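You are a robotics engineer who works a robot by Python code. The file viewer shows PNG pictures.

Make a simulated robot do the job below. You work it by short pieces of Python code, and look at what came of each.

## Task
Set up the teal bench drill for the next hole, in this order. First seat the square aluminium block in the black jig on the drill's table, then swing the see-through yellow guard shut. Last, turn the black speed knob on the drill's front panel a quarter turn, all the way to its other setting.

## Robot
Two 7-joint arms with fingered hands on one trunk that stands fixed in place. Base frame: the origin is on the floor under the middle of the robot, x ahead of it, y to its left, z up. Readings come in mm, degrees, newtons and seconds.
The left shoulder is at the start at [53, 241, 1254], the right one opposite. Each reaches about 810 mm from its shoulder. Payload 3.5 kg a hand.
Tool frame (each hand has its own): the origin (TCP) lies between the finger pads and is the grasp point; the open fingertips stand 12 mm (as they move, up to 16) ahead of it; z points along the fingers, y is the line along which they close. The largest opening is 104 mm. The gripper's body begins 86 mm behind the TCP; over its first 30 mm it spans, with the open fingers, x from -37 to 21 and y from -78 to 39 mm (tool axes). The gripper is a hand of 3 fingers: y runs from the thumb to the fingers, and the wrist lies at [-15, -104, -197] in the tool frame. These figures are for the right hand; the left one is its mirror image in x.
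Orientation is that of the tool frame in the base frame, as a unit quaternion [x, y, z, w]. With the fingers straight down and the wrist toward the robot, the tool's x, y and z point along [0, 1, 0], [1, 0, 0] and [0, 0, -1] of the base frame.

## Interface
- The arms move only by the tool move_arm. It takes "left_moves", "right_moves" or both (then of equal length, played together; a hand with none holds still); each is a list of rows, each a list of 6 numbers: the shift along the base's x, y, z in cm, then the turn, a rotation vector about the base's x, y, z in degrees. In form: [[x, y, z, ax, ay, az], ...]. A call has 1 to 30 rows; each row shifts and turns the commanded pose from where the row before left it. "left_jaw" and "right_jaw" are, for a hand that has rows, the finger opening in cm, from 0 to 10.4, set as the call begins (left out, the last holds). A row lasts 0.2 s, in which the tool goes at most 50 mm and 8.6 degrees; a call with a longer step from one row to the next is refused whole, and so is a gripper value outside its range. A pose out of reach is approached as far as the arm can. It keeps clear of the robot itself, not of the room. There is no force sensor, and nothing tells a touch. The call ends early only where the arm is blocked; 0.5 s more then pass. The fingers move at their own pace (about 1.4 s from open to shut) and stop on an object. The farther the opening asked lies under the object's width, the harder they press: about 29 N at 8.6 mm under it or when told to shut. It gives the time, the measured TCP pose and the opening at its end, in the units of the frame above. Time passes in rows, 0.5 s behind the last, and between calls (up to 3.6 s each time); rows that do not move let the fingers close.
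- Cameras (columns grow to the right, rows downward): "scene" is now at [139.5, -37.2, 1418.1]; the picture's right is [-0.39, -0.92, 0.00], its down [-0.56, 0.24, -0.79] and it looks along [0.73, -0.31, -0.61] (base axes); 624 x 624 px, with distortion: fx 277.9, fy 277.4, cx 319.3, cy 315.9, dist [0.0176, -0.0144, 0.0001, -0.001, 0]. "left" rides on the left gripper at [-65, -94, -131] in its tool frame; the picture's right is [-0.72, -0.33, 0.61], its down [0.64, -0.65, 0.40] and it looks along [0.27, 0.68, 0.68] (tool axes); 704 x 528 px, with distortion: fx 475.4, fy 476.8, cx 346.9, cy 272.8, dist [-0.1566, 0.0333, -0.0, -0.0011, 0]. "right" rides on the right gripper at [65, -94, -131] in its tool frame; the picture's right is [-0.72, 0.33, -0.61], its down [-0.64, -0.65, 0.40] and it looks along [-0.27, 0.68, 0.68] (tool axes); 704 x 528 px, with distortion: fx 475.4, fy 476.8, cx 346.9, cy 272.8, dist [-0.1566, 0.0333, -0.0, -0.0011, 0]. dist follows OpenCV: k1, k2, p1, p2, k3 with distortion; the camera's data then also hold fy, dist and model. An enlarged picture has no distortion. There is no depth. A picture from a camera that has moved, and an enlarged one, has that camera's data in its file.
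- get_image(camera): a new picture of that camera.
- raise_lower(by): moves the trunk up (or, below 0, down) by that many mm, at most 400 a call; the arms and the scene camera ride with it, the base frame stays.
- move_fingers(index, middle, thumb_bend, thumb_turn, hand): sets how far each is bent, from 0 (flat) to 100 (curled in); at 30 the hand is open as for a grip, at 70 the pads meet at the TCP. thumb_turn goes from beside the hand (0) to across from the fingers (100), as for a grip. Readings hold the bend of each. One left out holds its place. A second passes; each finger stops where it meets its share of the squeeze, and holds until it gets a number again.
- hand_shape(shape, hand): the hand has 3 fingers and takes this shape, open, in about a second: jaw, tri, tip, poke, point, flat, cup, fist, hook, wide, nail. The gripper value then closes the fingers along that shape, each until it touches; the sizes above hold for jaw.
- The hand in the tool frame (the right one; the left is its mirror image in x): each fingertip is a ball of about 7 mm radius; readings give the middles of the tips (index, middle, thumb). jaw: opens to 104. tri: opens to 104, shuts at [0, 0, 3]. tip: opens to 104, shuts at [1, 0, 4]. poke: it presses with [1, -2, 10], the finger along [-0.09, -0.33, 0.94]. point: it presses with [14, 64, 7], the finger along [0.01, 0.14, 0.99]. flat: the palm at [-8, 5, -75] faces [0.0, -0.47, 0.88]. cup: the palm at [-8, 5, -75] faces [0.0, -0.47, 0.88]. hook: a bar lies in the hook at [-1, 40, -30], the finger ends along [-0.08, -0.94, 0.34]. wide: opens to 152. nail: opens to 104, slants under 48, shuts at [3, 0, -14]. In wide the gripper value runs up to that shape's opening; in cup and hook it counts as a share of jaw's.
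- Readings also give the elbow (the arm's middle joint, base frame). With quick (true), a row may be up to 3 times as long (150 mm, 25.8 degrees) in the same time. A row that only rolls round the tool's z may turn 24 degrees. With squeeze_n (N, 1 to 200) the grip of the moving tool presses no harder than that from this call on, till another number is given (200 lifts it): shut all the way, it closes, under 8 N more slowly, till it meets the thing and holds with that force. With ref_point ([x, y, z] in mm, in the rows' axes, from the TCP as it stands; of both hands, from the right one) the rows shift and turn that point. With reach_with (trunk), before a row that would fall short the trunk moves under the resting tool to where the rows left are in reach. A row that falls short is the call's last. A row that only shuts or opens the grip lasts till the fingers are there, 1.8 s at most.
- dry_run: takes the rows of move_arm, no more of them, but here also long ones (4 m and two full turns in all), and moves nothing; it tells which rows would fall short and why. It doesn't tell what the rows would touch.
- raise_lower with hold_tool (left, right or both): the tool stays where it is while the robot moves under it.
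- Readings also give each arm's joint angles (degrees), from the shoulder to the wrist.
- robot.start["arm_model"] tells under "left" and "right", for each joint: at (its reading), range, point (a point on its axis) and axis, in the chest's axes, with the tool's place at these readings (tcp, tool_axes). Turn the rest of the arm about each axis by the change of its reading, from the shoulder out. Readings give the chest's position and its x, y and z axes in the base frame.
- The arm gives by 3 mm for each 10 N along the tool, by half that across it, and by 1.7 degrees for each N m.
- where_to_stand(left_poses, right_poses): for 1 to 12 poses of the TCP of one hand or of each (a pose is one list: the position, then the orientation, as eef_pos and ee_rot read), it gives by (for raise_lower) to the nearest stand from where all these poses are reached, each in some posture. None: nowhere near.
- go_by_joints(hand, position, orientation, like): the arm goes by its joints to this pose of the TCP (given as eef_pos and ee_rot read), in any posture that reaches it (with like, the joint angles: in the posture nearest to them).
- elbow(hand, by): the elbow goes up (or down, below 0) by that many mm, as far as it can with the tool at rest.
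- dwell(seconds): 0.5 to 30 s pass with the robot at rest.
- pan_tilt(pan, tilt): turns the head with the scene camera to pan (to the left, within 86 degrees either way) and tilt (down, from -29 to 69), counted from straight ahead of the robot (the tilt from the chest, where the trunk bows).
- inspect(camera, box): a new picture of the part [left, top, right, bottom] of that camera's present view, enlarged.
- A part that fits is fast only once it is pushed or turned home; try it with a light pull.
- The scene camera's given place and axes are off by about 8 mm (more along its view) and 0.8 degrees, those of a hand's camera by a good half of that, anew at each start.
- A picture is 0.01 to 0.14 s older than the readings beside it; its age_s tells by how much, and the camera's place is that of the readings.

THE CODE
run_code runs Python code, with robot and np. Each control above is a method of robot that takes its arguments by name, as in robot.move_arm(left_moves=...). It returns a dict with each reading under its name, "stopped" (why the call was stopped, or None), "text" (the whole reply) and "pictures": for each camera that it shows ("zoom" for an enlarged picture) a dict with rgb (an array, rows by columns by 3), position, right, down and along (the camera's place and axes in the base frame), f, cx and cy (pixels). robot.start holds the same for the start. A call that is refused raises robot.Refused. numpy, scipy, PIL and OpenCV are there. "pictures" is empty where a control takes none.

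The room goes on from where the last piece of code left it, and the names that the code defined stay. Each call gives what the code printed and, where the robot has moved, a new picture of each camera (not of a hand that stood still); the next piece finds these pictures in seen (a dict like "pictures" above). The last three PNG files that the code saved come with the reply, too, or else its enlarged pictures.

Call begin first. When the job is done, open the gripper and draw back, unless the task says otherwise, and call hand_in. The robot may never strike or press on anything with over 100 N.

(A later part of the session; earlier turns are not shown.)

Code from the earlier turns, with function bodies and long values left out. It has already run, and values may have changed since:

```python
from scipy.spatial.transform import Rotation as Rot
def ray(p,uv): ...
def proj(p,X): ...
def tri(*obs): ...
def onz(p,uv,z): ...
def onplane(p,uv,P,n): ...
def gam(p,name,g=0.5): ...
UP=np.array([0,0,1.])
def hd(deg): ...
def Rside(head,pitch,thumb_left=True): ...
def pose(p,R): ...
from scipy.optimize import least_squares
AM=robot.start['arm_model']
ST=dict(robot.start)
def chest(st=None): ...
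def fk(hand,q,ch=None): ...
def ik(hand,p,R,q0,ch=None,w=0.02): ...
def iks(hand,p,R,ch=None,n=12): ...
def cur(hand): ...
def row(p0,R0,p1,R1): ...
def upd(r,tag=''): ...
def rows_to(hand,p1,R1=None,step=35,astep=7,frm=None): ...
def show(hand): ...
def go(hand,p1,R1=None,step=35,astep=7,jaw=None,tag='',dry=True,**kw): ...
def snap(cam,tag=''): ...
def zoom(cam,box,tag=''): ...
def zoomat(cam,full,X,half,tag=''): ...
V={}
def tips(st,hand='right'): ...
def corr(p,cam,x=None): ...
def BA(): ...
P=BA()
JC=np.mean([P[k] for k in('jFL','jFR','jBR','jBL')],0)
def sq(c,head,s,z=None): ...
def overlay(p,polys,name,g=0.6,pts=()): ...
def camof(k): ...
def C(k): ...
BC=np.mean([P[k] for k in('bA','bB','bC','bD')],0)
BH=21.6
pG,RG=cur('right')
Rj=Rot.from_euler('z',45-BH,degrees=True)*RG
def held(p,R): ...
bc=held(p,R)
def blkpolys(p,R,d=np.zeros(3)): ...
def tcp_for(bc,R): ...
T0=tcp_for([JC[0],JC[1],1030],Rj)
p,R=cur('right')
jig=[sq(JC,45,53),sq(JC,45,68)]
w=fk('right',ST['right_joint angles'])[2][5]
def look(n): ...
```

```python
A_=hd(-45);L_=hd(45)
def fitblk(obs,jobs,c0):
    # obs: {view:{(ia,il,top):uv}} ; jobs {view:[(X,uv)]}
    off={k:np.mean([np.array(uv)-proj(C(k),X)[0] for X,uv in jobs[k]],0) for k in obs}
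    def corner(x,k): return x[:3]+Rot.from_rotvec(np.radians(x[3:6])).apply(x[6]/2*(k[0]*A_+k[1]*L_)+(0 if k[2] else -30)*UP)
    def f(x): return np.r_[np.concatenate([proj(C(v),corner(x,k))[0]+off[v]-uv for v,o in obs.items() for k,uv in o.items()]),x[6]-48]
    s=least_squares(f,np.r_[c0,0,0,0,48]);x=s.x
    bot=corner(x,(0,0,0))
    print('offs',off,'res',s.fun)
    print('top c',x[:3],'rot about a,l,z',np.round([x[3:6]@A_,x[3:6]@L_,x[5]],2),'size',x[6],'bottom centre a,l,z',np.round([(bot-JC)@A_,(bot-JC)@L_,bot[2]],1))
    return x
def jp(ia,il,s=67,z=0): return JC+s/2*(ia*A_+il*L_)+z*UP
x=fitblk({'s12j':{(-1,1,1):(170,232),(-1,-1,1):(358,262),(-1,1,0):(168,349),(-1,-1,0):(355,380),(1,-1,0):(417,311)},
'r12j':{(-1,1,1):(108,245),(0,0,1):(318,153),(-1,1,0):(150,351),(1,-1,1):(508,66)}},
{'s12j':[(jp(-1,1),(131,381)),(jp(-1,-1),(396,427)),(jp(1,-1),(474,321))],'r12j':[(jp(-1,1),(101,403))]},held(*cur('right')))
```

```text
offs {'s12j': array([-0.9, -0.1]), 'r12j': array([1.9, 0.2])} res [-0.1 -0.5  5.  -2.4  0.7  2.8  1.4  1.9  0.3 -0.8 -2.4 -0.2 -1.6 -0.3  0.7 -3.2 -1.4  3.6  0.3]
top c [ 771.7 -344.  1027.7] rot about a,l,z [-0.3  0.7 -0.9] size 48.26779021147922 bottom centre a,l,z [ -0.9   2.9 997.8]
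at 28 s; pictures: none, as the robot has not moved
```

```python
def nudge(hand,d,rot=(0,0,0),n=3,**kw):
    r=upd(robot.move_arm(**{hand+'_moves':[[float(v) for v in np.r_[np.array(d)/10,rot]/n]]*n},**kw));show(hand);return r
nudge('right',-2.9*L_+0.7*A_-3*UP,(0,0,0.6))
look(13)
gam(C('s13j'),'a.png',0.55);gam(C('r13j'),'b.png',0.55)
```

```text
right t 29.4 pos [ 768.  -348.1 1020.8] z [0.5, 0.507, -0.702] y [0.71, -0.705, -0.004] w 41.0 q [93.9, 46.9, -65.6, 68.5, 56.6, -52.4, 84.3] elb [321.6, -443.2, 1087.6] chest [77.1, -0.1, 1111.6]
block centre [ 769.3 -347.1 1026.6] vs jig [ 769.9 -346.6  992.5] bottom z [996.6 996.6 996.6 996.5] rot err [-0.  -0.1  0.6]
at 29 s; pictures: scene, right, a.png, b.png
```

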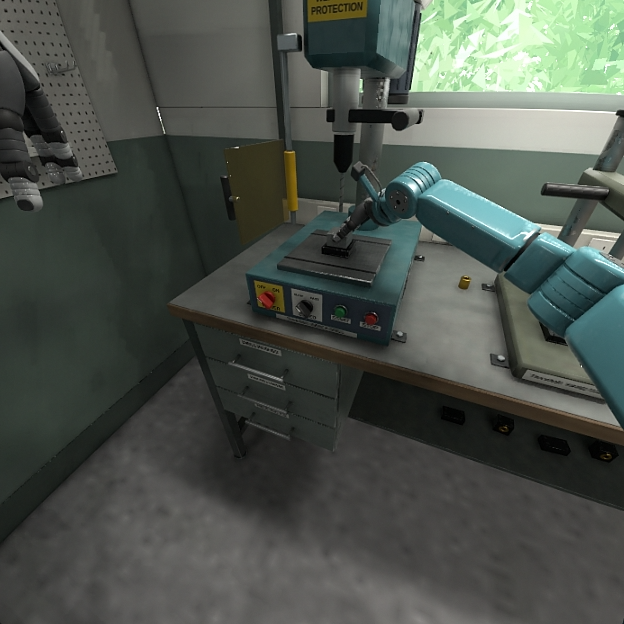

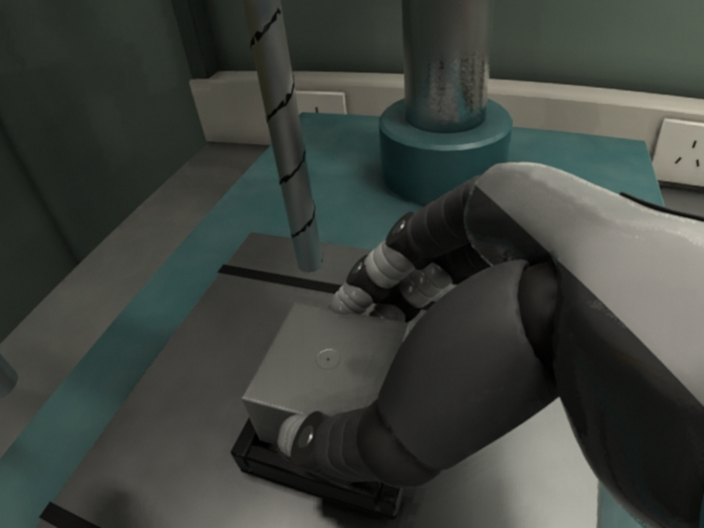

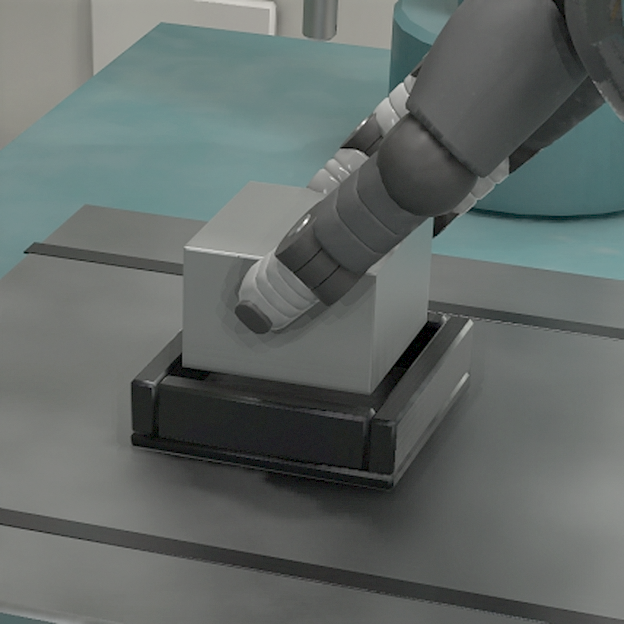

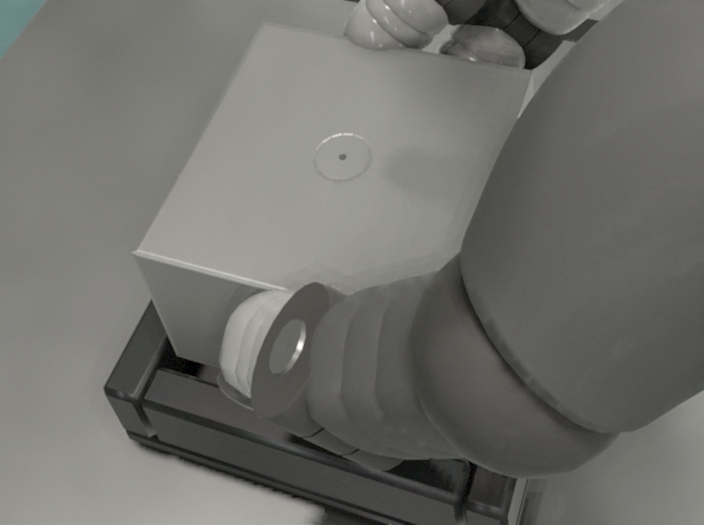

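```python
nudge('right',-8*UP,n=6)
look(14);print(tips(ST),ST['right_fingertips'],ST['right_bend'])
gam(C('s14j'),'a.png',0.55);gam(C('r14j'),'b.png',0.55)
```

```text
right t 31.0 pos [ 767.6 -347.9 1013. ] z [0.499, 0.508, -0.703] y [0.709, -0.705, -0.007] w 41.0 q [93.0, 47.0, -65.6, 68.7, 56.0, -51.6, 84.8] elb [322.9, -443.2, 1079.8] chest [77.1, -0.1, 1111.6]
block centre [ 768.9 -346.9 1018.8] vs jig [ 769.9 -346.6  992.5] bottom z [988.8 988.7 988.7 988.9] rot err [0.1 0.1 0.5]
[[ 792.5 -362.3 1014.5]
 [ 784.  -371.1 1001. ]
 [ 748.1 -324.7 1011.7]] [[6.4, 27.8, 4.0], [-11.8, 28.1, 4.8], [0.8, -30.2, 3.0]] [54.0, 54.0, 55.0, 100.0]
at 31 s; pictures: scene, right, a.png, b.png
```

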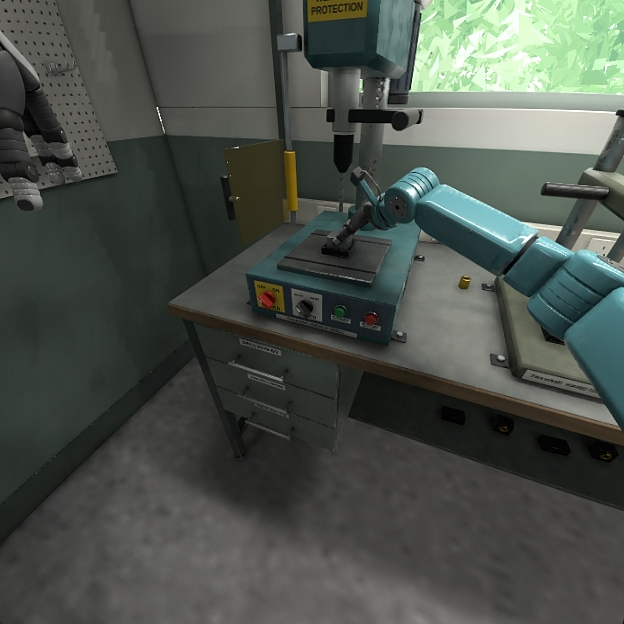

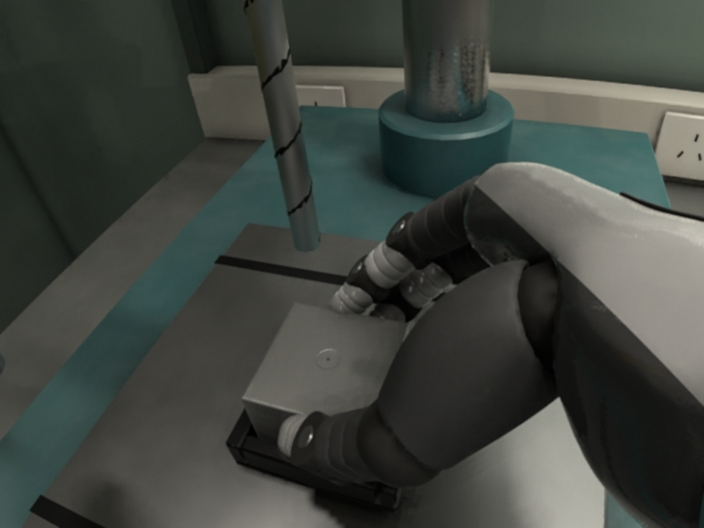

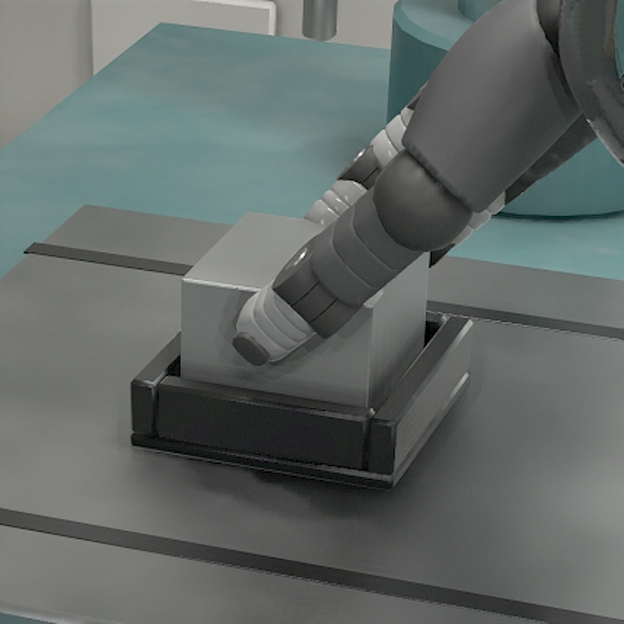

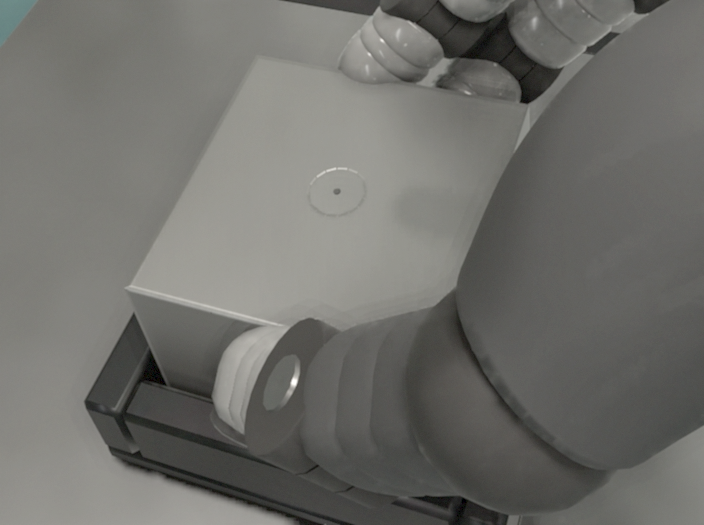

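```python
upd(robot.move_fingers(middle=34,hand='right'));show('right');print(ST['right_fingertips'],ST['right_bend'])
look(15);print(tips(ST))
gam(C('s15j'),'a.png',0.55);gam(C('r15j'),'b.png',0.55)
```

```text
right t 31.9 pos [ 767.6 -347.8 1013. ] z [0.501, 0.507, -0.701] y [0.708, -0.706, -0.004] w 42.2 q [93.0, 47.0, -65.6, 68.7, 56.1, -51.6, 84.8] elb [322.9, -443.2, 1079.8] chest [77.1, -0.1, 1111.6]
[[5.6, 28.6, 4.3], [-11.0, 50.1, 4.8], [-0.9, -27.2, 3.0]] [53.0, 36.0, 54.0, 100.0]
block centre [ 768.9 -346.8 1018.8] vs jig [ 769.9 -346.6  992.5] bottom z [988.8 988.8 988.8 988.8] rot err [ 0.  -0.   0.5]
[[ 792.8 -363.  1013.9]
 [ 800.  -386.2 1001.6]
 [ 749.4 -327.5 1010.4]]
at 32 s; pictures: scene, a.png, b.png
```

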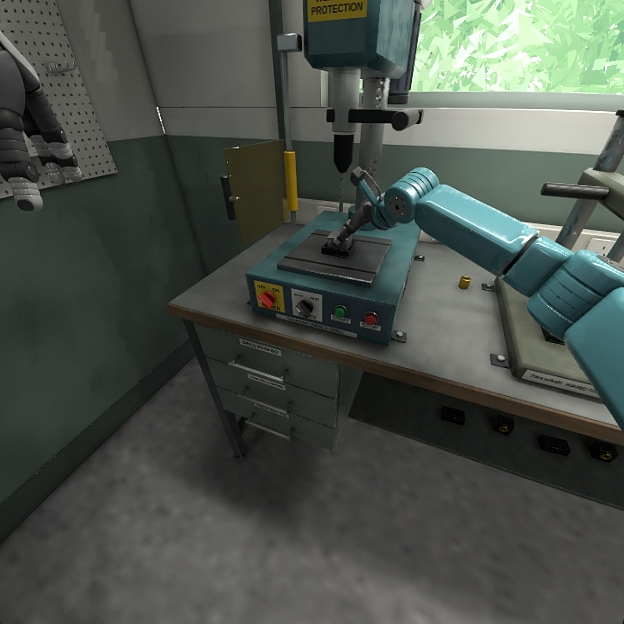

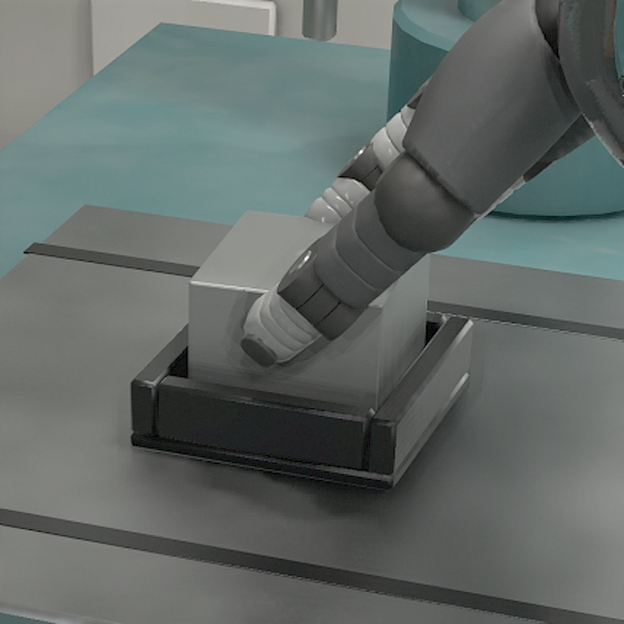

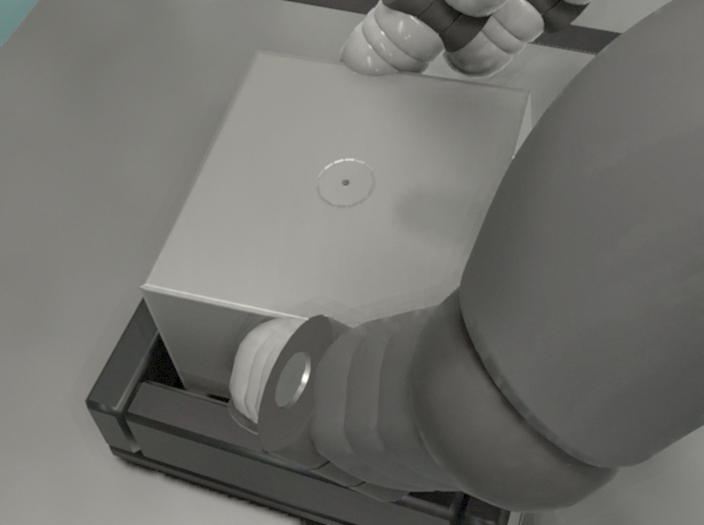

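```python
nudge('right',-9*UP-1.0*A_+0.6*L_,n=7)
look(16);print(tips(ST),ST['right_fingertips'],ST['right_bend'])
gam(C('s16j'),'a.png',0.55);gam(C('r16j'),'b.png',0.55)
```

```text
right t 33.5 pos [ 766.3 -348.  1005.4] z [0.5, 0.509, -0.701] y [0.709, -0.705, -0.006] w 42.0 q [91.9, 47.2, -65.5, 69.0, 55.5, -50.7, 85.4] elb [318.5, -443.8, 1077.6] chest [76.7, -0.0, 1111.7]
block centre [ 767.6 -347.  1011.2] vs jig [ 769.9 -346.6  992.5] bottom z [981.3 981.2 981.1 981.2] rot err [0.1 0.  0.5]
[[ 792.4 -364.1 1006.9]
 [ 801.1 -389.1  995.1]
 [ 749.1 -328.2 1003.5]] [[6.1, 29.9, 3.8], [-10.3, 53.7, 3.7], [-0.1, -26.1, 2.8]] [52.0, 34.0, 54.0, 100.0]
at 34 s; pictures: scene, right, a.png, b.png
```

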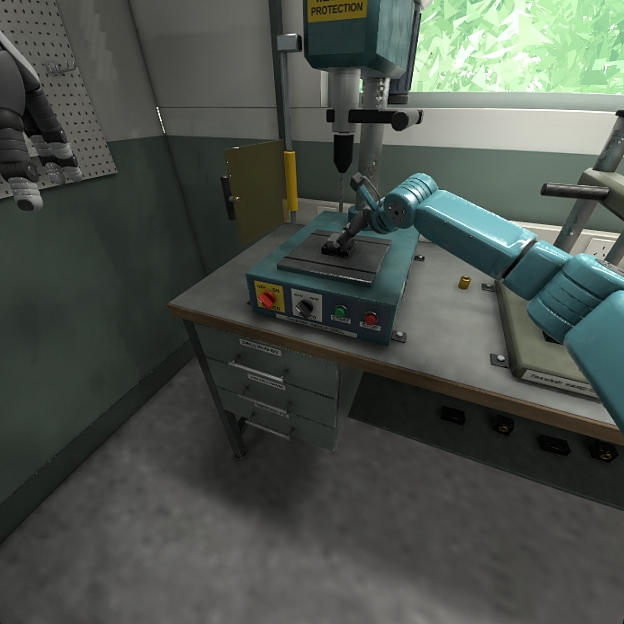

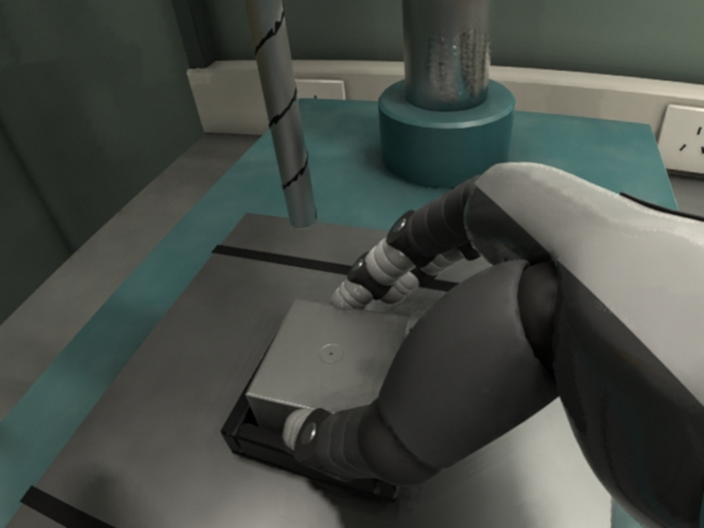

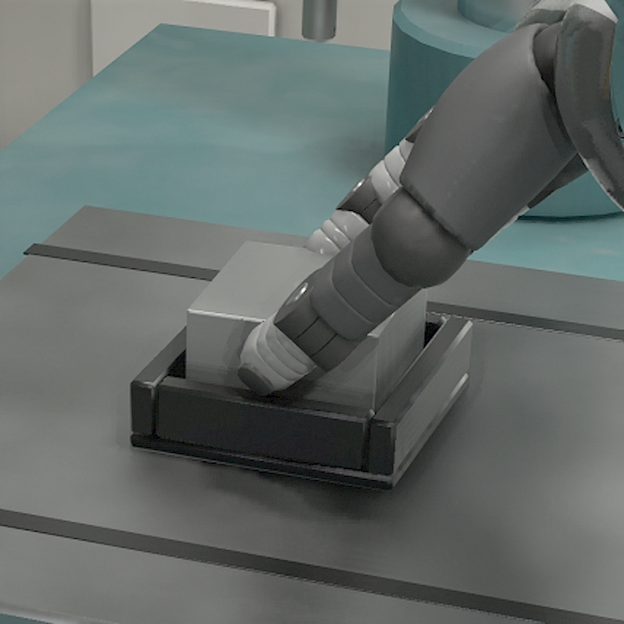

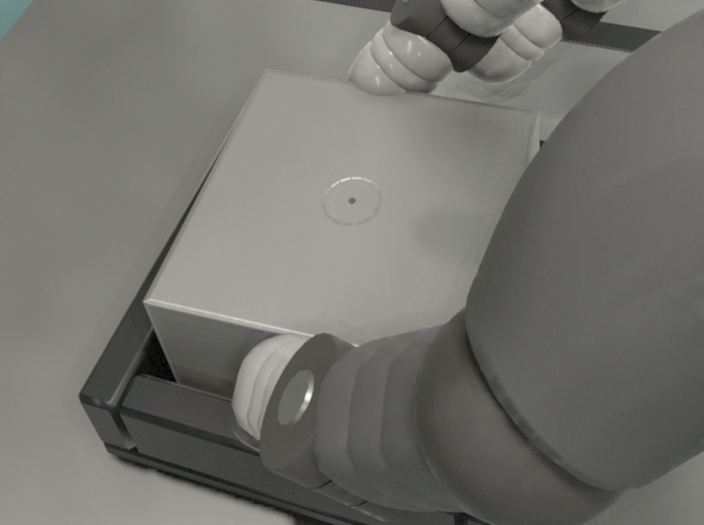

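```python
nudge('right',-1.5*UP,n=2)
upd(robot.move_fingers(index=34,thumb_bend=36,hand='right'));print(ST['right_fingertips'])
upd(robot.dwell(seconds=0.5))
p,R=cur('right')
go('right',p+18*UP-8*L_,R,step=6)
p,R=cur('right')
go('right',p-70*L_+2*UP,R,step=15)
look(17)
sb=[sq(JC,45,48,z=1008.5)]
overlay(C('s17j'),sb,'a.png',0.55);overlay(C('r17j'),sb,'b.png',0.55)
```

```text
right t 34.1 pos [ 766.4 -348.  1004.9] z [0.5, 0.509, -0.701] y [0.709, -0.705, -0.006] w 42.2 q [91.8, 47.1, -65.5, 68.8, 55.5, -50.5, 85.3] elb [318.5, -443.8, 1077.6] chest [77.0, -1.2, 1110.9]
[[5.7, 49.3, 4.1], [-10.3, 53.7, 3.7], [-4.3, -52.1, 3.0]]
right t 36.9 pos [ 761.8 -351.6 1020.3] z [0.5, 0.509, -0.701] y [0.709, -0.705, -0.006] w 90.4 q [93.8, 48.4, -66.7, 70.1, 57.0, -51.8, 85.2] elb [318.1, -447.3, 1083.5] chest [77.7, -0.5, 1112.5]
right t 38.4 pos [ 712.1 -401.5 1021.7] z [0.501, 0.507, -0.701] y [0.708, -0.706, -0.004] w 90.4 q [90.4, 60.9, -63.9, 81.0, 61.5, -51.8, 83.3] elb [266.2, -492.4, 1084.9] chest [77.7, -0.3, 1112.5]
block centre [ 713.4 -400.5 1027.5] vs jig [ 769.9 -346.6  992.5] bottom z [997.5 997.5 997.5 997.5] rot err [ 0.  -0.   0.5]
at 38 s; pictures: scene, right, a.png, b.png
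```

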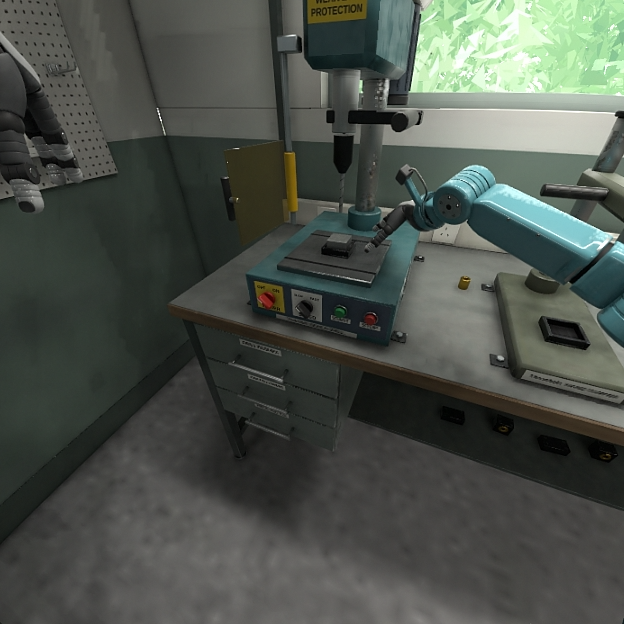

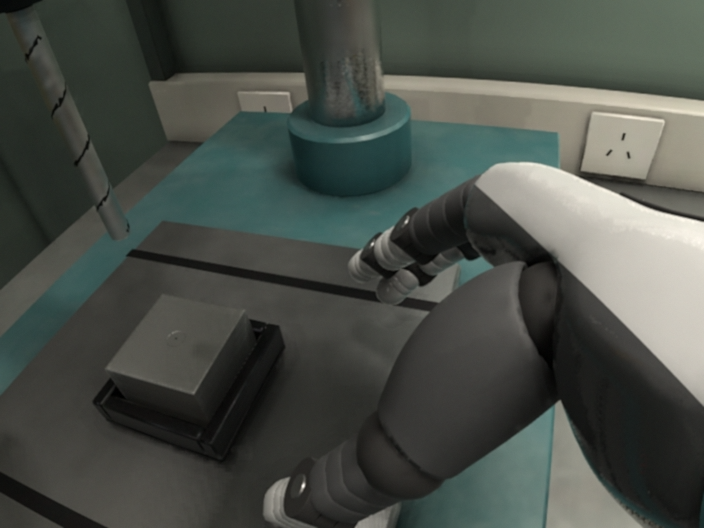

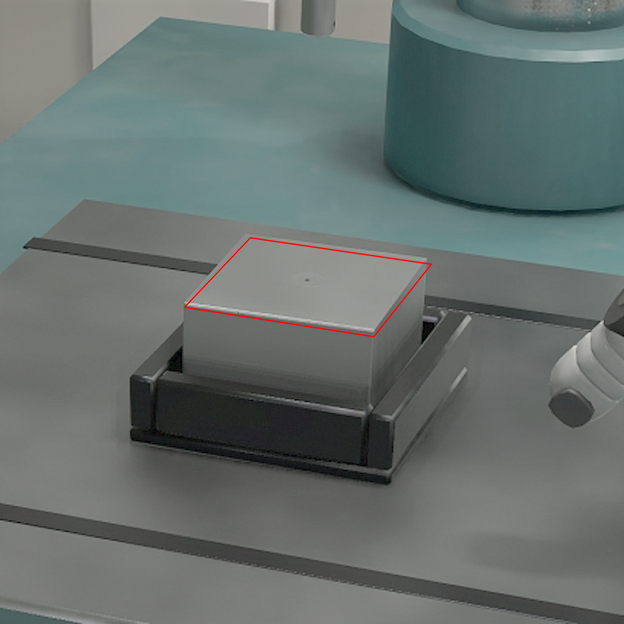

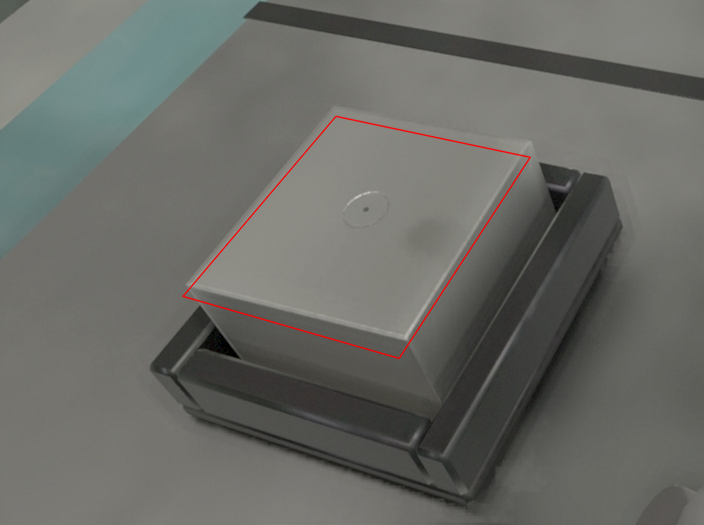

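```python
x=fitblk({'s17j':{(-1,1,1):(184,304),(-1,-1,1):(374,332),(1,-1,1):(427,259),(1,1,1):(245,235),(0,0,1):(307,280)},
'r17j':{(-1,1,1):(186,284),(0,0,1):(366,209),(-1,-1,1):(408,341),(1,-1,1):(532,141),(1,1,1):(333,106)}},
{'s17j':[(jp(-1,1),(130,376)),(jp(-1,-1),(394,421)),(jp(1,-1),(472,315))],'r17j':[(jp(-1,1),(150,365)),(jp(1,-1),(609,176))]},JC+16*UP)
p,R=cur('right')
go('right',p-110*L_,R,step=25)
p,R=cur('right')
go('right',[480,-400,1040],R,step=25)
V['s18']=snap('scene')
V['s18g']=zoom('scene',[190,20,420,260])
V['s18k']=zoom('scene',[272,272,342,342])
gam(V['s18g'],'a.png',0.7);gam(V['s18k'],'b.png',0.6)
print({k:P[k] for k in('gT','gB','hT','hinge')})
```

```text
offs {'s17j': array([-2. , -1.1]), 'r17j': array([ 2.2, -7.4])} res [-0.6 -0.7  0.8 -0.7 -0.5  0.2 -0.9 -1.   0.1  0.9  0.3  1.   0.8  0.9 -0.4 -0.4 -0.7  0.4  1.1 -1.   0.1]
top c [ 771.1 -347.1 1008.7] rot about a,l,z [0.2 0.3 1.7] size 48.05863156111844 bottom centre a,l,z [  1.1   0.7 978.7]
right t 39.8 pos [ 634.4 -480.7 1021.2] z [0.5, 0.507, -0.702] y [0.71, -0.705, -0.004] w 90.4 q [84.3, 78.8, -60.8, 89.6, 74.0, -46.8, 74.3] elb [181.4, -530.9, 1095.4] chest [77.6, -0.4, 1112.5]
right t 41.8 pos [ 480.6 -399.3 1037.7] z [0.503, 0.507, -0.7] y [0.707, -0.707, -0.004] w 90.4 q [84.2, 106.9, -61.0, 132.8, 68.7, -47.6, 100.5] elb [42.1, -537.2, 1140.4] chest [78.0, 0.1, 1110.3]
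{'gT': array([ 692.7, -107.4, 1211.4]), 'gB': array([ 693. , -108.1, 1061.3]), 'hT': array([ 718.2, -103.1, 1169.8]), 'hinge': array([ 792.9, -240.6, 1050.8])}
at 42 s; pictures: scene, right, a.png, b.png
```

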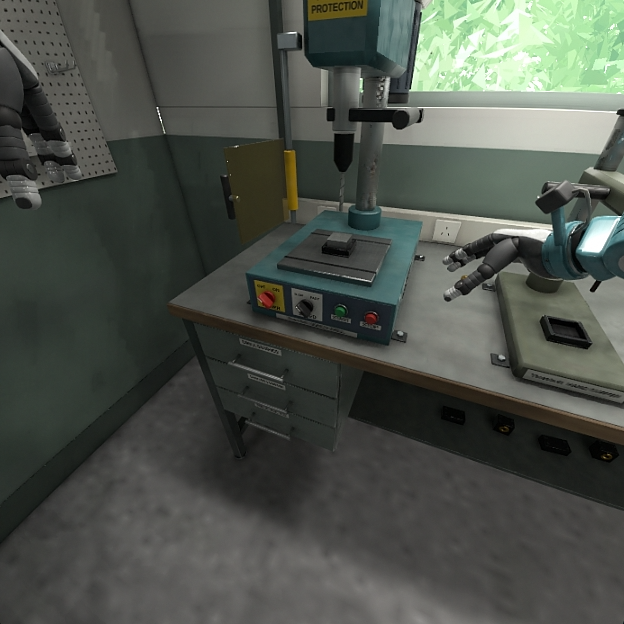

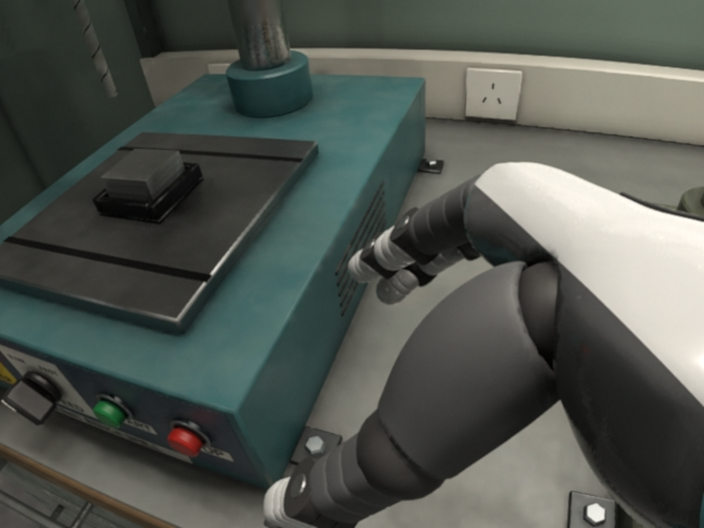

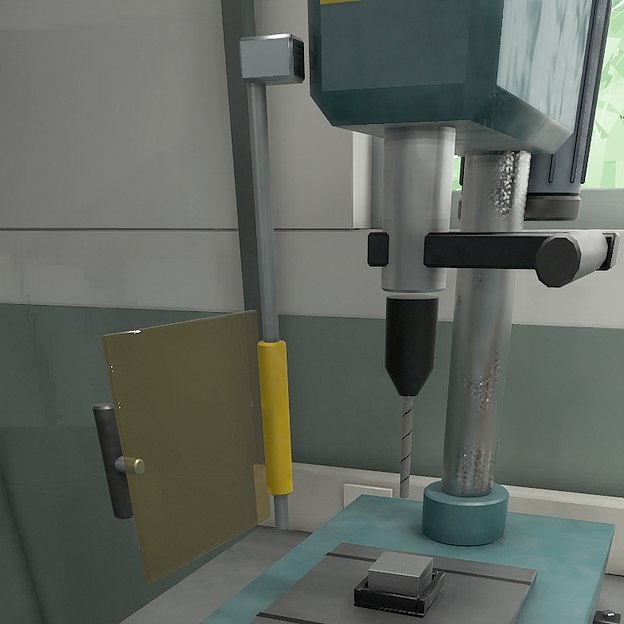

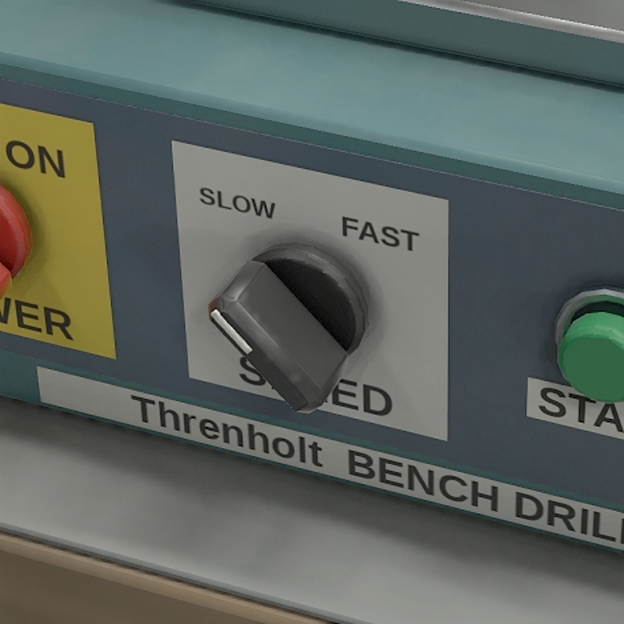

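```python
HG=np.array([792.9,-240.6,0])
V['r18']=snap('right')
V['r18k']=zoom('right',[0,330,160,450]);gam(V['r18k'],'a.png',0.55)
def Rhand(head,pitch,roll):
    # roll 0: thumb left; roll 90: thumb up; 180: thumb right (clockwise seen from behind)
    return Rside(head,pitch)*Rot.from_euler('z',roll,degrees=True)
print(Rhand(0,0,90).apply([0,-1,0]))
def margin(hand,q):
    rg=np.array(AM[hand]['range']);return np.minimum(q-rg[:,0],rg[:,1]-q)
def study(hand,poses,n=5):
    out=[]
    for e,q in iks(hand,*poses[0],n=n):
        if e>2: continue
        qs=[q];ok=True
        for p,R in poses[1:]:
            q,e=ik(hand,np.array(p,float),R,q)
            if e>2: ok=False;break
            qs.append(q)
        if ok: out.append((min(margin(hand,x).min() for x in qs),qs))
    out.sort(key=lambda t:-t[0]);return out
for hand in('right','left'):
  for roll in(0,90,135,180,225,270):
    poses=[(HG+135*hd(th)+10*hd(th-90)+1190*UP,Rhand(np.interp(th,[127,225],[-75,-45]),10,roll)) for th in np.linspace(127,225 if hand=='right' else 185,6)]
    o=study(hand,poses,4)
    print(hand,roll,[(round(m),np.round(qs[0]).tolist(),np.round(qs[-1]).tolist()) for m,qs in o[:1]])
```

```text
[0. 0. 1.]
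right 0 []
right 90 []
right 135 []
right 180 [(14, [125.0, -9.0, -107.0, 43.0, 38.0, -88.0, 3.0], [135.0, 51.0, -108.0, 103.0, 33.0, -58.0, -3.0])]
right 225 [(7, [118.0, -15.0, -115.0, 36.0, 16.0, -96.0, 46.0], [135.0, 47.0, -122.0, 107.0, -2.0, -76.0, 62.0])]
right 270 []
left 0 []
left 90 []
left 135 []
left 180 [(4, [111.0, 7.0, -83.0, 64.0, -133.0, 27.0, -50.0], [112.0, -17.0, -81.0, 59.0, -160.0, 60.0, -23.0])]
left 225 [(1, [81.0, -9.0, -27.0, 56.0, 77.0, -21.0, 2.0], [79.0, -22.0, -45.0, 64.0, -30.0, -31.0, 102.0])]
left 270 []
at 42 s; pictures: a.png
```

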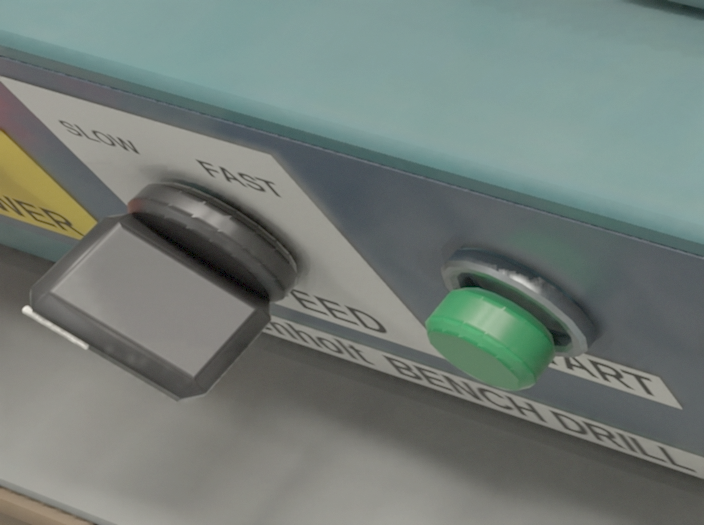

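```python
print('white line ends',tri((C('r18k'),(24,309)),(C('s18k'),(213,312))),tri((C('r18k'),(86,347)),(C('s18k'),(249,351))))
print('plate TR',tri((C('r18k'),(274,152)),(C('s18k'),(449,199))))
K0=tri((C('r18k'),(86,347)),(C('s18k'),(249,351)))[0]
def rep(hand,poses,label,n=4):
    o=study(hand,poses,n)
    print(label,[(round(m),np.round(qs[0]).astype(int).tolist(),np.round(qs[-1]).astype(int).tolist()) for m,qs in o[:1]])
for z,pit in((1192,5),(1080,0)):
  for roll in(160,180,200):
    rep('left',[(HG+135*hd(th)+10*hd(th-90)+z*UP,Rhand(np.interp(th,[127,175],[-85,-55]),pit,roll)) for th in np.linspace(127,175,4)],f'L z{z} roll{roll}')
for z,pit in((1192,5),(1080,0),(1135,0)):
  for roll in(0,45,90):
    rep('right',[(HG+135*hd(th)+10*hd(th-90)+z*UP,Rhand(np.interp(th,[175,225],[-35,-10]),pit,roll)) for th in np.linspace(175,225,4)],f'R z{z} roll{roll}')
KT=K0+12*A_
for hand in('left','right'):
    for r0 in(135,-45):
        poses=[(KT,Rhand(-45,0,r0+d)) for d in(0,30,60,95)]
        rep(hand,poses,f'knob {hand} {r0}')
        print(robot.where_to_stand(**{hand+'_poses':[pose(*x) for x in poses]})['text'])
```

```text
white line ends (array([ 656.5, -190.6,  922. ]), array([0.6, 0.6])) (array([ 649.9, -196.8,  913.2]), array([0.6, 0.6]))
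plate TR (array([ 645.3, -246.6,  946.2]), array([0.6, 0.6]))
L z1192 roll160 [(7, [106, 3, -65, 51, -99, 37, -81], [108, -16, -70, 62, -157, 67, -16])]
L z1192 roll180 [(4, [100, 5, -64, 56, 73, -24, 87], [93, -19, -57, 66, -6, -64, 143])]
L z1192 roll200 [(1, [95, 3, -60, 53, 94, -12, 43], [80, -22, -47, 69, -26, -51, 123])]
L z1080 roll160 [(1, [80, -1, -43, 59, 59, -36, 91], [72, -22, -50, 69, -16, -61, 152])]
L z1080 roll180 [(1, [88, 7, -71, 59, 68, -7, 91], [67, -22, -50, 69, -33, -51, 145])]
L z1080 roll200 [(2, [81, 2, -60, 51, -6, 10, 137], [63, -21, -49, 66, -53, -39, 143])]
R z1192 roll0 [(1, [84, -10, -33, 66, -68, -114, 136], [72, 11, -20, 97, -42, -91, 121])]
R z1192 roll45 [(11, [141, 2, -125, 64, -98, 104, 52], [149, 32, -129, 90, -112, 78, 38])]
R z1192 roll90 [(1, [90, -20, -1, 78, 135, 114, 19], [90, -7, 16, 86, 158, 111, -13])]
R z1080 roll0 [(1, [70, -6, -40, 69, -68, -114, 151], [58, 20, -31, 99, -44, -88, 144])]
R z1080 roll45 [(7, [126, 7, -119, 75, -115, 108, 69], [134, 37, -127, 100, -133, 81, 56])]
R z1080 roll90 [(1, [71, -4, -24, 93, 154, 114, 38], [67, -9, 16, 102, 163, 99, -13])]
R z1135 roll0 [(1, [68, -22, -13, 69, 85, 96, -38], [57, -6, -4, 99, 120, 69, -60])]
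R z1135 roll45 [(1, [127, 9, -110, 73, -120, 114, 60], [133, 40, -115, 98, -133, 87, 45])]
R z1135 roll90 [(15, [125, 23, -96, 89, -123, 100, 93], [124, 52, -94, 98, -120, 72, 60])]
knob left 135 []
by: -200.0
knob left -45 []
by: -200.0
knob right 135 [(29, [54, 18, -47, 101, -15, -86, -69], [41, 17, -50, 85, -87, -66, 54])]
by: 0.0
knob right -45 []
by: -200.0
at 42 s; pictures: scene
```

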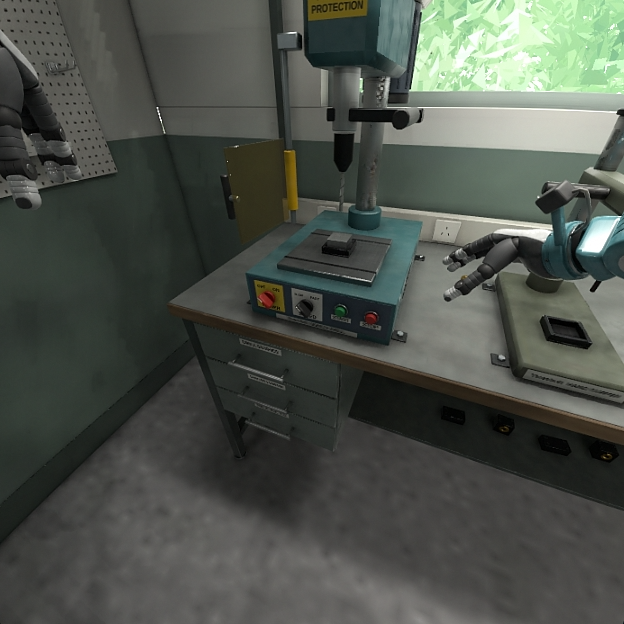

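```python
def sweep_pose(th,z=1078,pit=0,roll=180,h0=-72,h1=-40,rad=140,gap=0):
    R=Rhand(np.interp(th,[127,225],[h0,h1]),pit,roll)
    tip=HG+rad*hd(th)+(9+gap)*hd(th-90)+z*UP     # centre of the fingertip ball
    return tip-R.apply([1,0,3]),R
qk=np.array([54,18,-47,101,-15,-86,-69.])
for pit in(0,-10):
 for roll in(160,180,200):
  for h0 in(-65,-75):
    q=qk.copy();ms=[];Q=[]
    for th in np.linspace(227,120,9):
        q,e=ik('right',*sweep_pose(th,pit=pit,roll=roll,h0=h0),q);ms.append((margin('right',q).min(),e));Q.append(q)
    print(pit,roll,h0,'min margin',round(min(m for m,e in ms),1),'err',round(max(e for m,e in ms),1),Q[0],Q[-1],fk('right',Q[-1])[2][3])
```

```text
0 160 -65 min margin 11.5 err 0.0 [ 59.2  34.5 -22.6 109.2  11.3 -69.  -71.7] [ 83.5 -11.5 -45.5  57.2 -31.  -86.  -42.8] [ 379.5 -160.1 1029.9]
0 160 -75 min margin 2.1 err 0.0 [ 59.2  34.5 -22.6 109.2  11.3 -69.  -71.7] [ 92.8 -20.9 -44.5  31.3 -34.3 -84.9 -32.3] [ 371.6 -114.2 1079.4]
0 180 -65 min margin 10.0 err 0.0 [ 50.7  31.9 -16.8 111.1   3.  -54.6 -56.5] [ 74.2 -13.  -38.8  63.  -51.  -76.4 -28.2] [ 363.1 -155.1  987.8]
0 180 -75 min margin 3.1 err 0.0 [ 50.7  31.9 -16.8 111.1   3.  -54.6 -56.5] [ 82.8 -19.9 -38.2  41.8 -56.  -80.8 -17.9] [ 366.3 -121.1 1033.1]
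0 200 -65 min margin 3.3 err 0.0 [ 43.2  22.3  -8.5 110.2  -8.4 -39.6 -44.4] [ 65.8 -19.7 -26.3  61.6 -79.2 -63.1  -7.5] [ 336.9 -126.7  959.2]
0 200 -75 min margin 1.0 err 0.0 [ 43.2  22.3  -8.5 110.2  -8.4 -39.6 -44.4] [ 78.1 -22.  -32.6  39.7 -77.2 -76.1   4.2] [ 356.7 -113.1 1014.3]
-10 160 -65 min margin 11.4 err 0.0 [ 55.6  38.1 -27.2 110.6   1.3 -59.6 -67.1] [ 79.8 -11.6 -47.3  57.1 -40.9 -82.6 -44.3] [ 373.5 -159.3 1010.9]
-10 160 -75 min margin 1.4 err 0.0 [ 55.6  38.1 -27.2 110.6   1.3 -59.6 -67.1] [ 89.5 -21.6 -46.   29.8 -44.1 -82.9 -33.1] [ 367.7 -110.  1063.6]
-10 180 -65 min margin 9.6 err 0.0 [ 46.4  33.7 -18.9 110.3  -8.1 -43.5 -52.5] [ 69.9 -13.4 -38.   62.1 -62.7 -70.3 -28.9] [ 353.1 -153.2  968.7]
-10 180 -75 min margin 2.7 err 0.0 [ 46.4  33.7 -18.9 110.3  -8.1 -43.5 -52.5] [ 79.  -20.3 -37.4  40.5 -67.7 -76.9 -18.7] [ 360.3 -119.2 1016.3]
-10 200 -65 min margin 1.0 err 0.0 [ 39.1  19.1  -5.9 107.2 -15.1 -25.1 -47.6] [ 61.4 -22.  -20.5  59.9 -97.3 -54.2  -3.4] [ 322.7 -118.2  944.4]
-10 200 -75 min margin 1.0 err 0.0 [ 39.1  19.1  -5.9 107.2 -15.1 -25.1 -47.6] [ 74.7 -22.  -30.7  37.9 -90.  -72.1   5.3] [ 351.4 -113.9  999.7]
at 42 s; pictures: none, as the robot has not moved
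```

```python
go('left',[500,220,1170],Rhand(-80,35,180))
def path_rows(hand,poses,step=35,astep=7):
    frm=cur(hand);rows=[]
    for p,R in poses:
        rows+=rows_to(hand,p,R,step,astep,frm);frm=(np.array(p,float),R)
    return rows
way=[([520,-340,1050],Rhand(20,35,45)),([550,-290,1060],Rhand(-5,20,90)),([570,-260,1070],Rhand(-25,10,135)),([570,-220,1078],Rhand(-45,0,170))]
q=np.array(ST['right_joint angles'])
for p,R in way:
    q,e=ik('right',np.array(p,float),R,q);F=fk('right',q);print(q,round(e,1),'elb',F[2][3],'wr',F[2][5])
rows=path_rows('right',way,astep=8);print(len(rows))
print(robot.dry_run(right_moves=rows[:30])['text'])
```

```text
left t 43.8 pos [ 499.6  222.9 1170.8] z [0.14, -0.809, -0.571] y [0.985, 0.172, -0.001] w 103.7 q [75.5, 65.7, -20.7, 119.5, 90.2, -72.3, 78.8] elb [227.6, 511.7, 1075.5] chest [76.8, 0.3, 1113.3]
[  76.9   63.4  -35.8  128.7   61.1 -114.   171. ] 1.3 elb [ 242.  -502.3 1065.8] wr [ 373.3 -305.1 1214.7]
[  55.2  -22.    11.9  129.1  -35.1 -114.   151.7] 51.4 elb [ 308.8 -132.7  921.7] wr [ 392.2 -234.9 1168.6]
[  61.   -22.    31.8  129.8   -5.1 -114.   171. ] 93.9 elb [ 326.8 -141.2  939.2] wr [ 382.6 -313.2 1152.8]
[ 13.1 -22.   -2.8 119.4  63.3  -1.5 171. ] 111.2 elb [ 128.6 -125.9  830.3] wr [ 383.6 -156.1  941.7]
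30
right hand would fall short: row 10, 11, 12, 13, 14, 15, 16, 17, 18, 19, 20, 21, 22, 23, 24, 25, 26, 27, 28, 29, 30 (row 10: joint 6, 7 at its end (1 is at the shoulder); short by 7.0 mm and 7.0 degrees; another posture of the arm reaches the last pose; with reach_with the robot looks for a place from which the rows are in reach)
right fingertips at the last pose, as now bent (base frame): [[611.0, -185.0, 1062.0], [613.0, -183.0, 1078.0], [538.0, -256.0, 1091.0]]
at 44 s; pictures: scene, left
```

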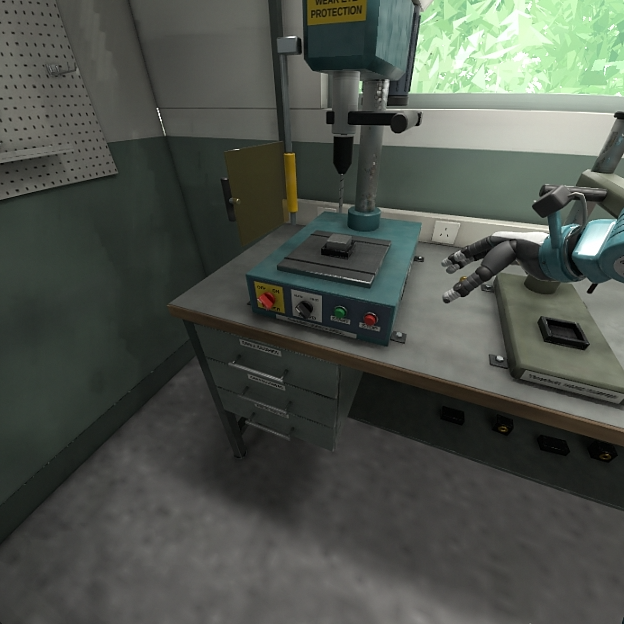

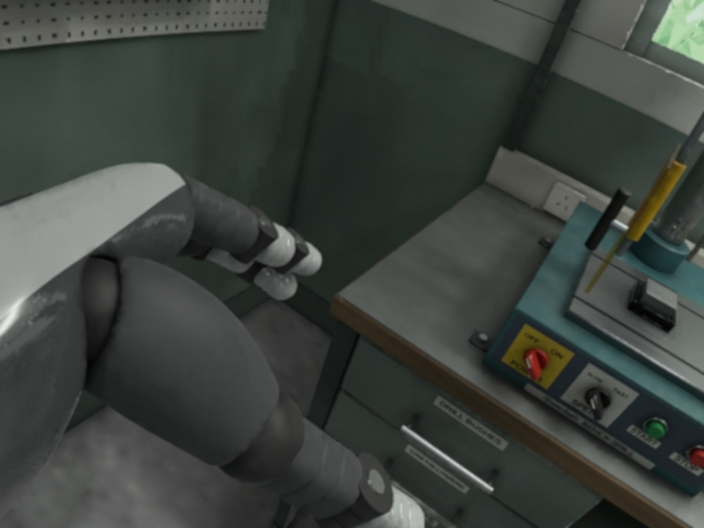

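```python
q0=np.array(ST['right_joint angles'])
pe,Re=np.array([540,-230,1078.]),Rhand(-45,0,170)
q1,e=ik('right',pe,Re,np.array([45,30,-17,125,3,-55,-57.]));print(q1,e)
way=[]
for s in np.linspace(0,1,9):
    q=q0+(q1-q0)*s;p,R,J=fk('right',q);cam=p+R@[65,-94,-131]
    print(round(s,2),p,'a',round(p@A_),'z',np.round(R[:,2],2).tolist(),'elb',J[3],'wr',J[5],'cam',cam)
    way.append((p,Rot.from_matrix(R)))
rows=path_rows('right',way[1:],astep=8.4,step=45);print(len(rows))
print(robot.dry_run(right_moves=rows[:30])['text'])
```

```text
[ 47.7  18.5 -31.5 141.5 -19.2 -96.1 -63.7] 0.012372487197396373
0.0 [ 480.4 -399.8 1039.3] a 622 z [0.5, 0.51, -0.7] elb [  41.7 -536.8 1137.8] wr [ 300.2 -433.6 1167.3] cam [ 380.5 -367.8 1177.9]
0.12 [ 501.6 -360.8 1014. ] a 610 z [0.38, 0.29, -0.88] elb [  97.9 -542.8 1123.9] wr [ 330.6 -390.4 1155. ] cam [ 385.9 -305.1 1131.2]
0.25 [ 523.  -325.4 1000.8] a 600 z [0.39, 0.02, -0.92] elb [ 151.  -538.1 1100.8] wr [ 350.3 -345.9 1141.5] cam [ 383.8 -264.5 1085.3]
0.38 [ 543.5 -290.8 1001.2] a 590 z [0.51, -0.21, -0.84] elb [ 198.  -522.9 1069.9] wr [ 360.3 -302.6 1128.9] cam [ 384.  -240.2 1048.6]
0.5 [ 559.4 -258.1 1013.7] a 578 z [0.65, -0.36, -0.67] elb [ 236.7 -497.8 1033.4] wr [ 362.1 -262.6 1118.9] cam [ 389.1 -224.8 1025.4]
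0.62 [ 567.4 -232.  1034.4] a 565 z [0.76, -0.46, -0.45] elb [ 265.2 -463.8  993.9] wr [ 357.8 -227.7 1112.3] cam [ 395.5 -214.1 1015.8]
0.75 [ 566.3 -217.7 1056.9] a 554 z [0.8, -0.54, -0.25] elb [ 282.7 -422.1  954.3] wr [ 349.6 -198.9 1109.2] cam [ 397.4 -207.8 1016.7]
0.88 [ 556.7 -217.7 1073.7] a 548 z [0.78, -0.62, -0.09] elb [ 288.9 -374.2  917.4] wr [ 339.7 -176.8 1109.1] cam [ 390.7 -206.9 1023.1]
1.0 [ 540. -230. 1078.] a 544 z [0.71, -0.71, 0.0] elb [ 284.6 -321.8  886.1] wr [ 329.7 -161.4 1111. ] cam [ 373.9 -210.8 1030.3]
24
every row is in reach
right fingertips at the last pose, as now bent (base frame): [[580.0, -195.0, 1062.0], [582.0, -193.0, 1079.0], [507.0, -266.0, 1091.0]]
at 44 s; pictures: scene
```

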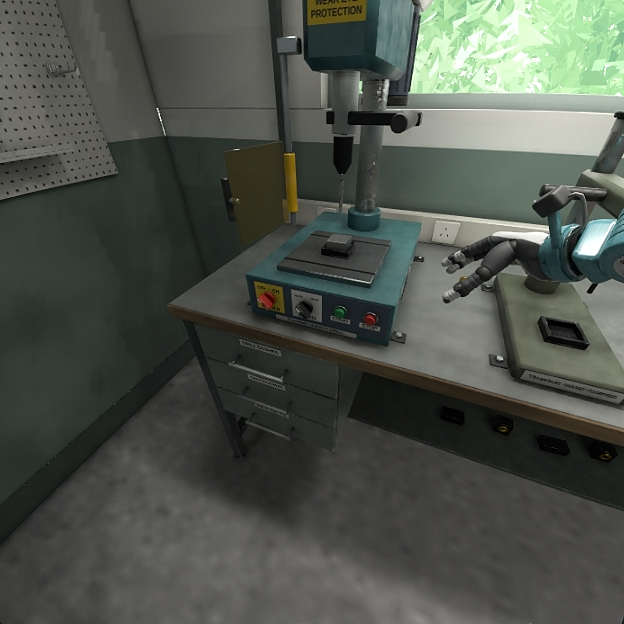

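```python
upd(robot.hand_shape(shape='poke',hand='right'));print(ST['right_fingertips'],ST['right_bend'])
way2=[(np.array([p[0]+i*4,p[1],max(p[2],1050)]),R) for i,(p,R) in enumerate(way)][1:]
rows=path_rows('right',way2,astep=8.4,step=45)
t=robot.dry_run(right_moves=rows)['text'];print(len(rows),t)
if 'every row is in reach' in t:
    r=upd(robot.move_arm(right_moves=rows));show('right')
V['l19']=snap('left')
```

```text
[[1.2, 3.5, 3.5], [-9.2, -3.5, -41.6], [10.1, 0.9, -39.3]] [69.0, 89.0, 100.0, 95.0]
24 every row is in reach
right fingertips at the last pose, as now bent (base frame): [[577.0, -230.0, 1076.0], [542.0, -202.0, 1087.0], [543.0, -203.0, 1068.0]]
right t 50.7 pos [ 570.7 -227.8 1078.4] z [0.713, -0.701, -0.001] y [0.69, 0.702, -0.177] w 0.0 q [98.3, 46.3, -83.8, 135.3, 5.6, -97.3, -11.6] elb [327.8, -437.1, 1093.1] chest [78.6, 0.9, 1109.3]
at 51 s; pictures: scene, right
```

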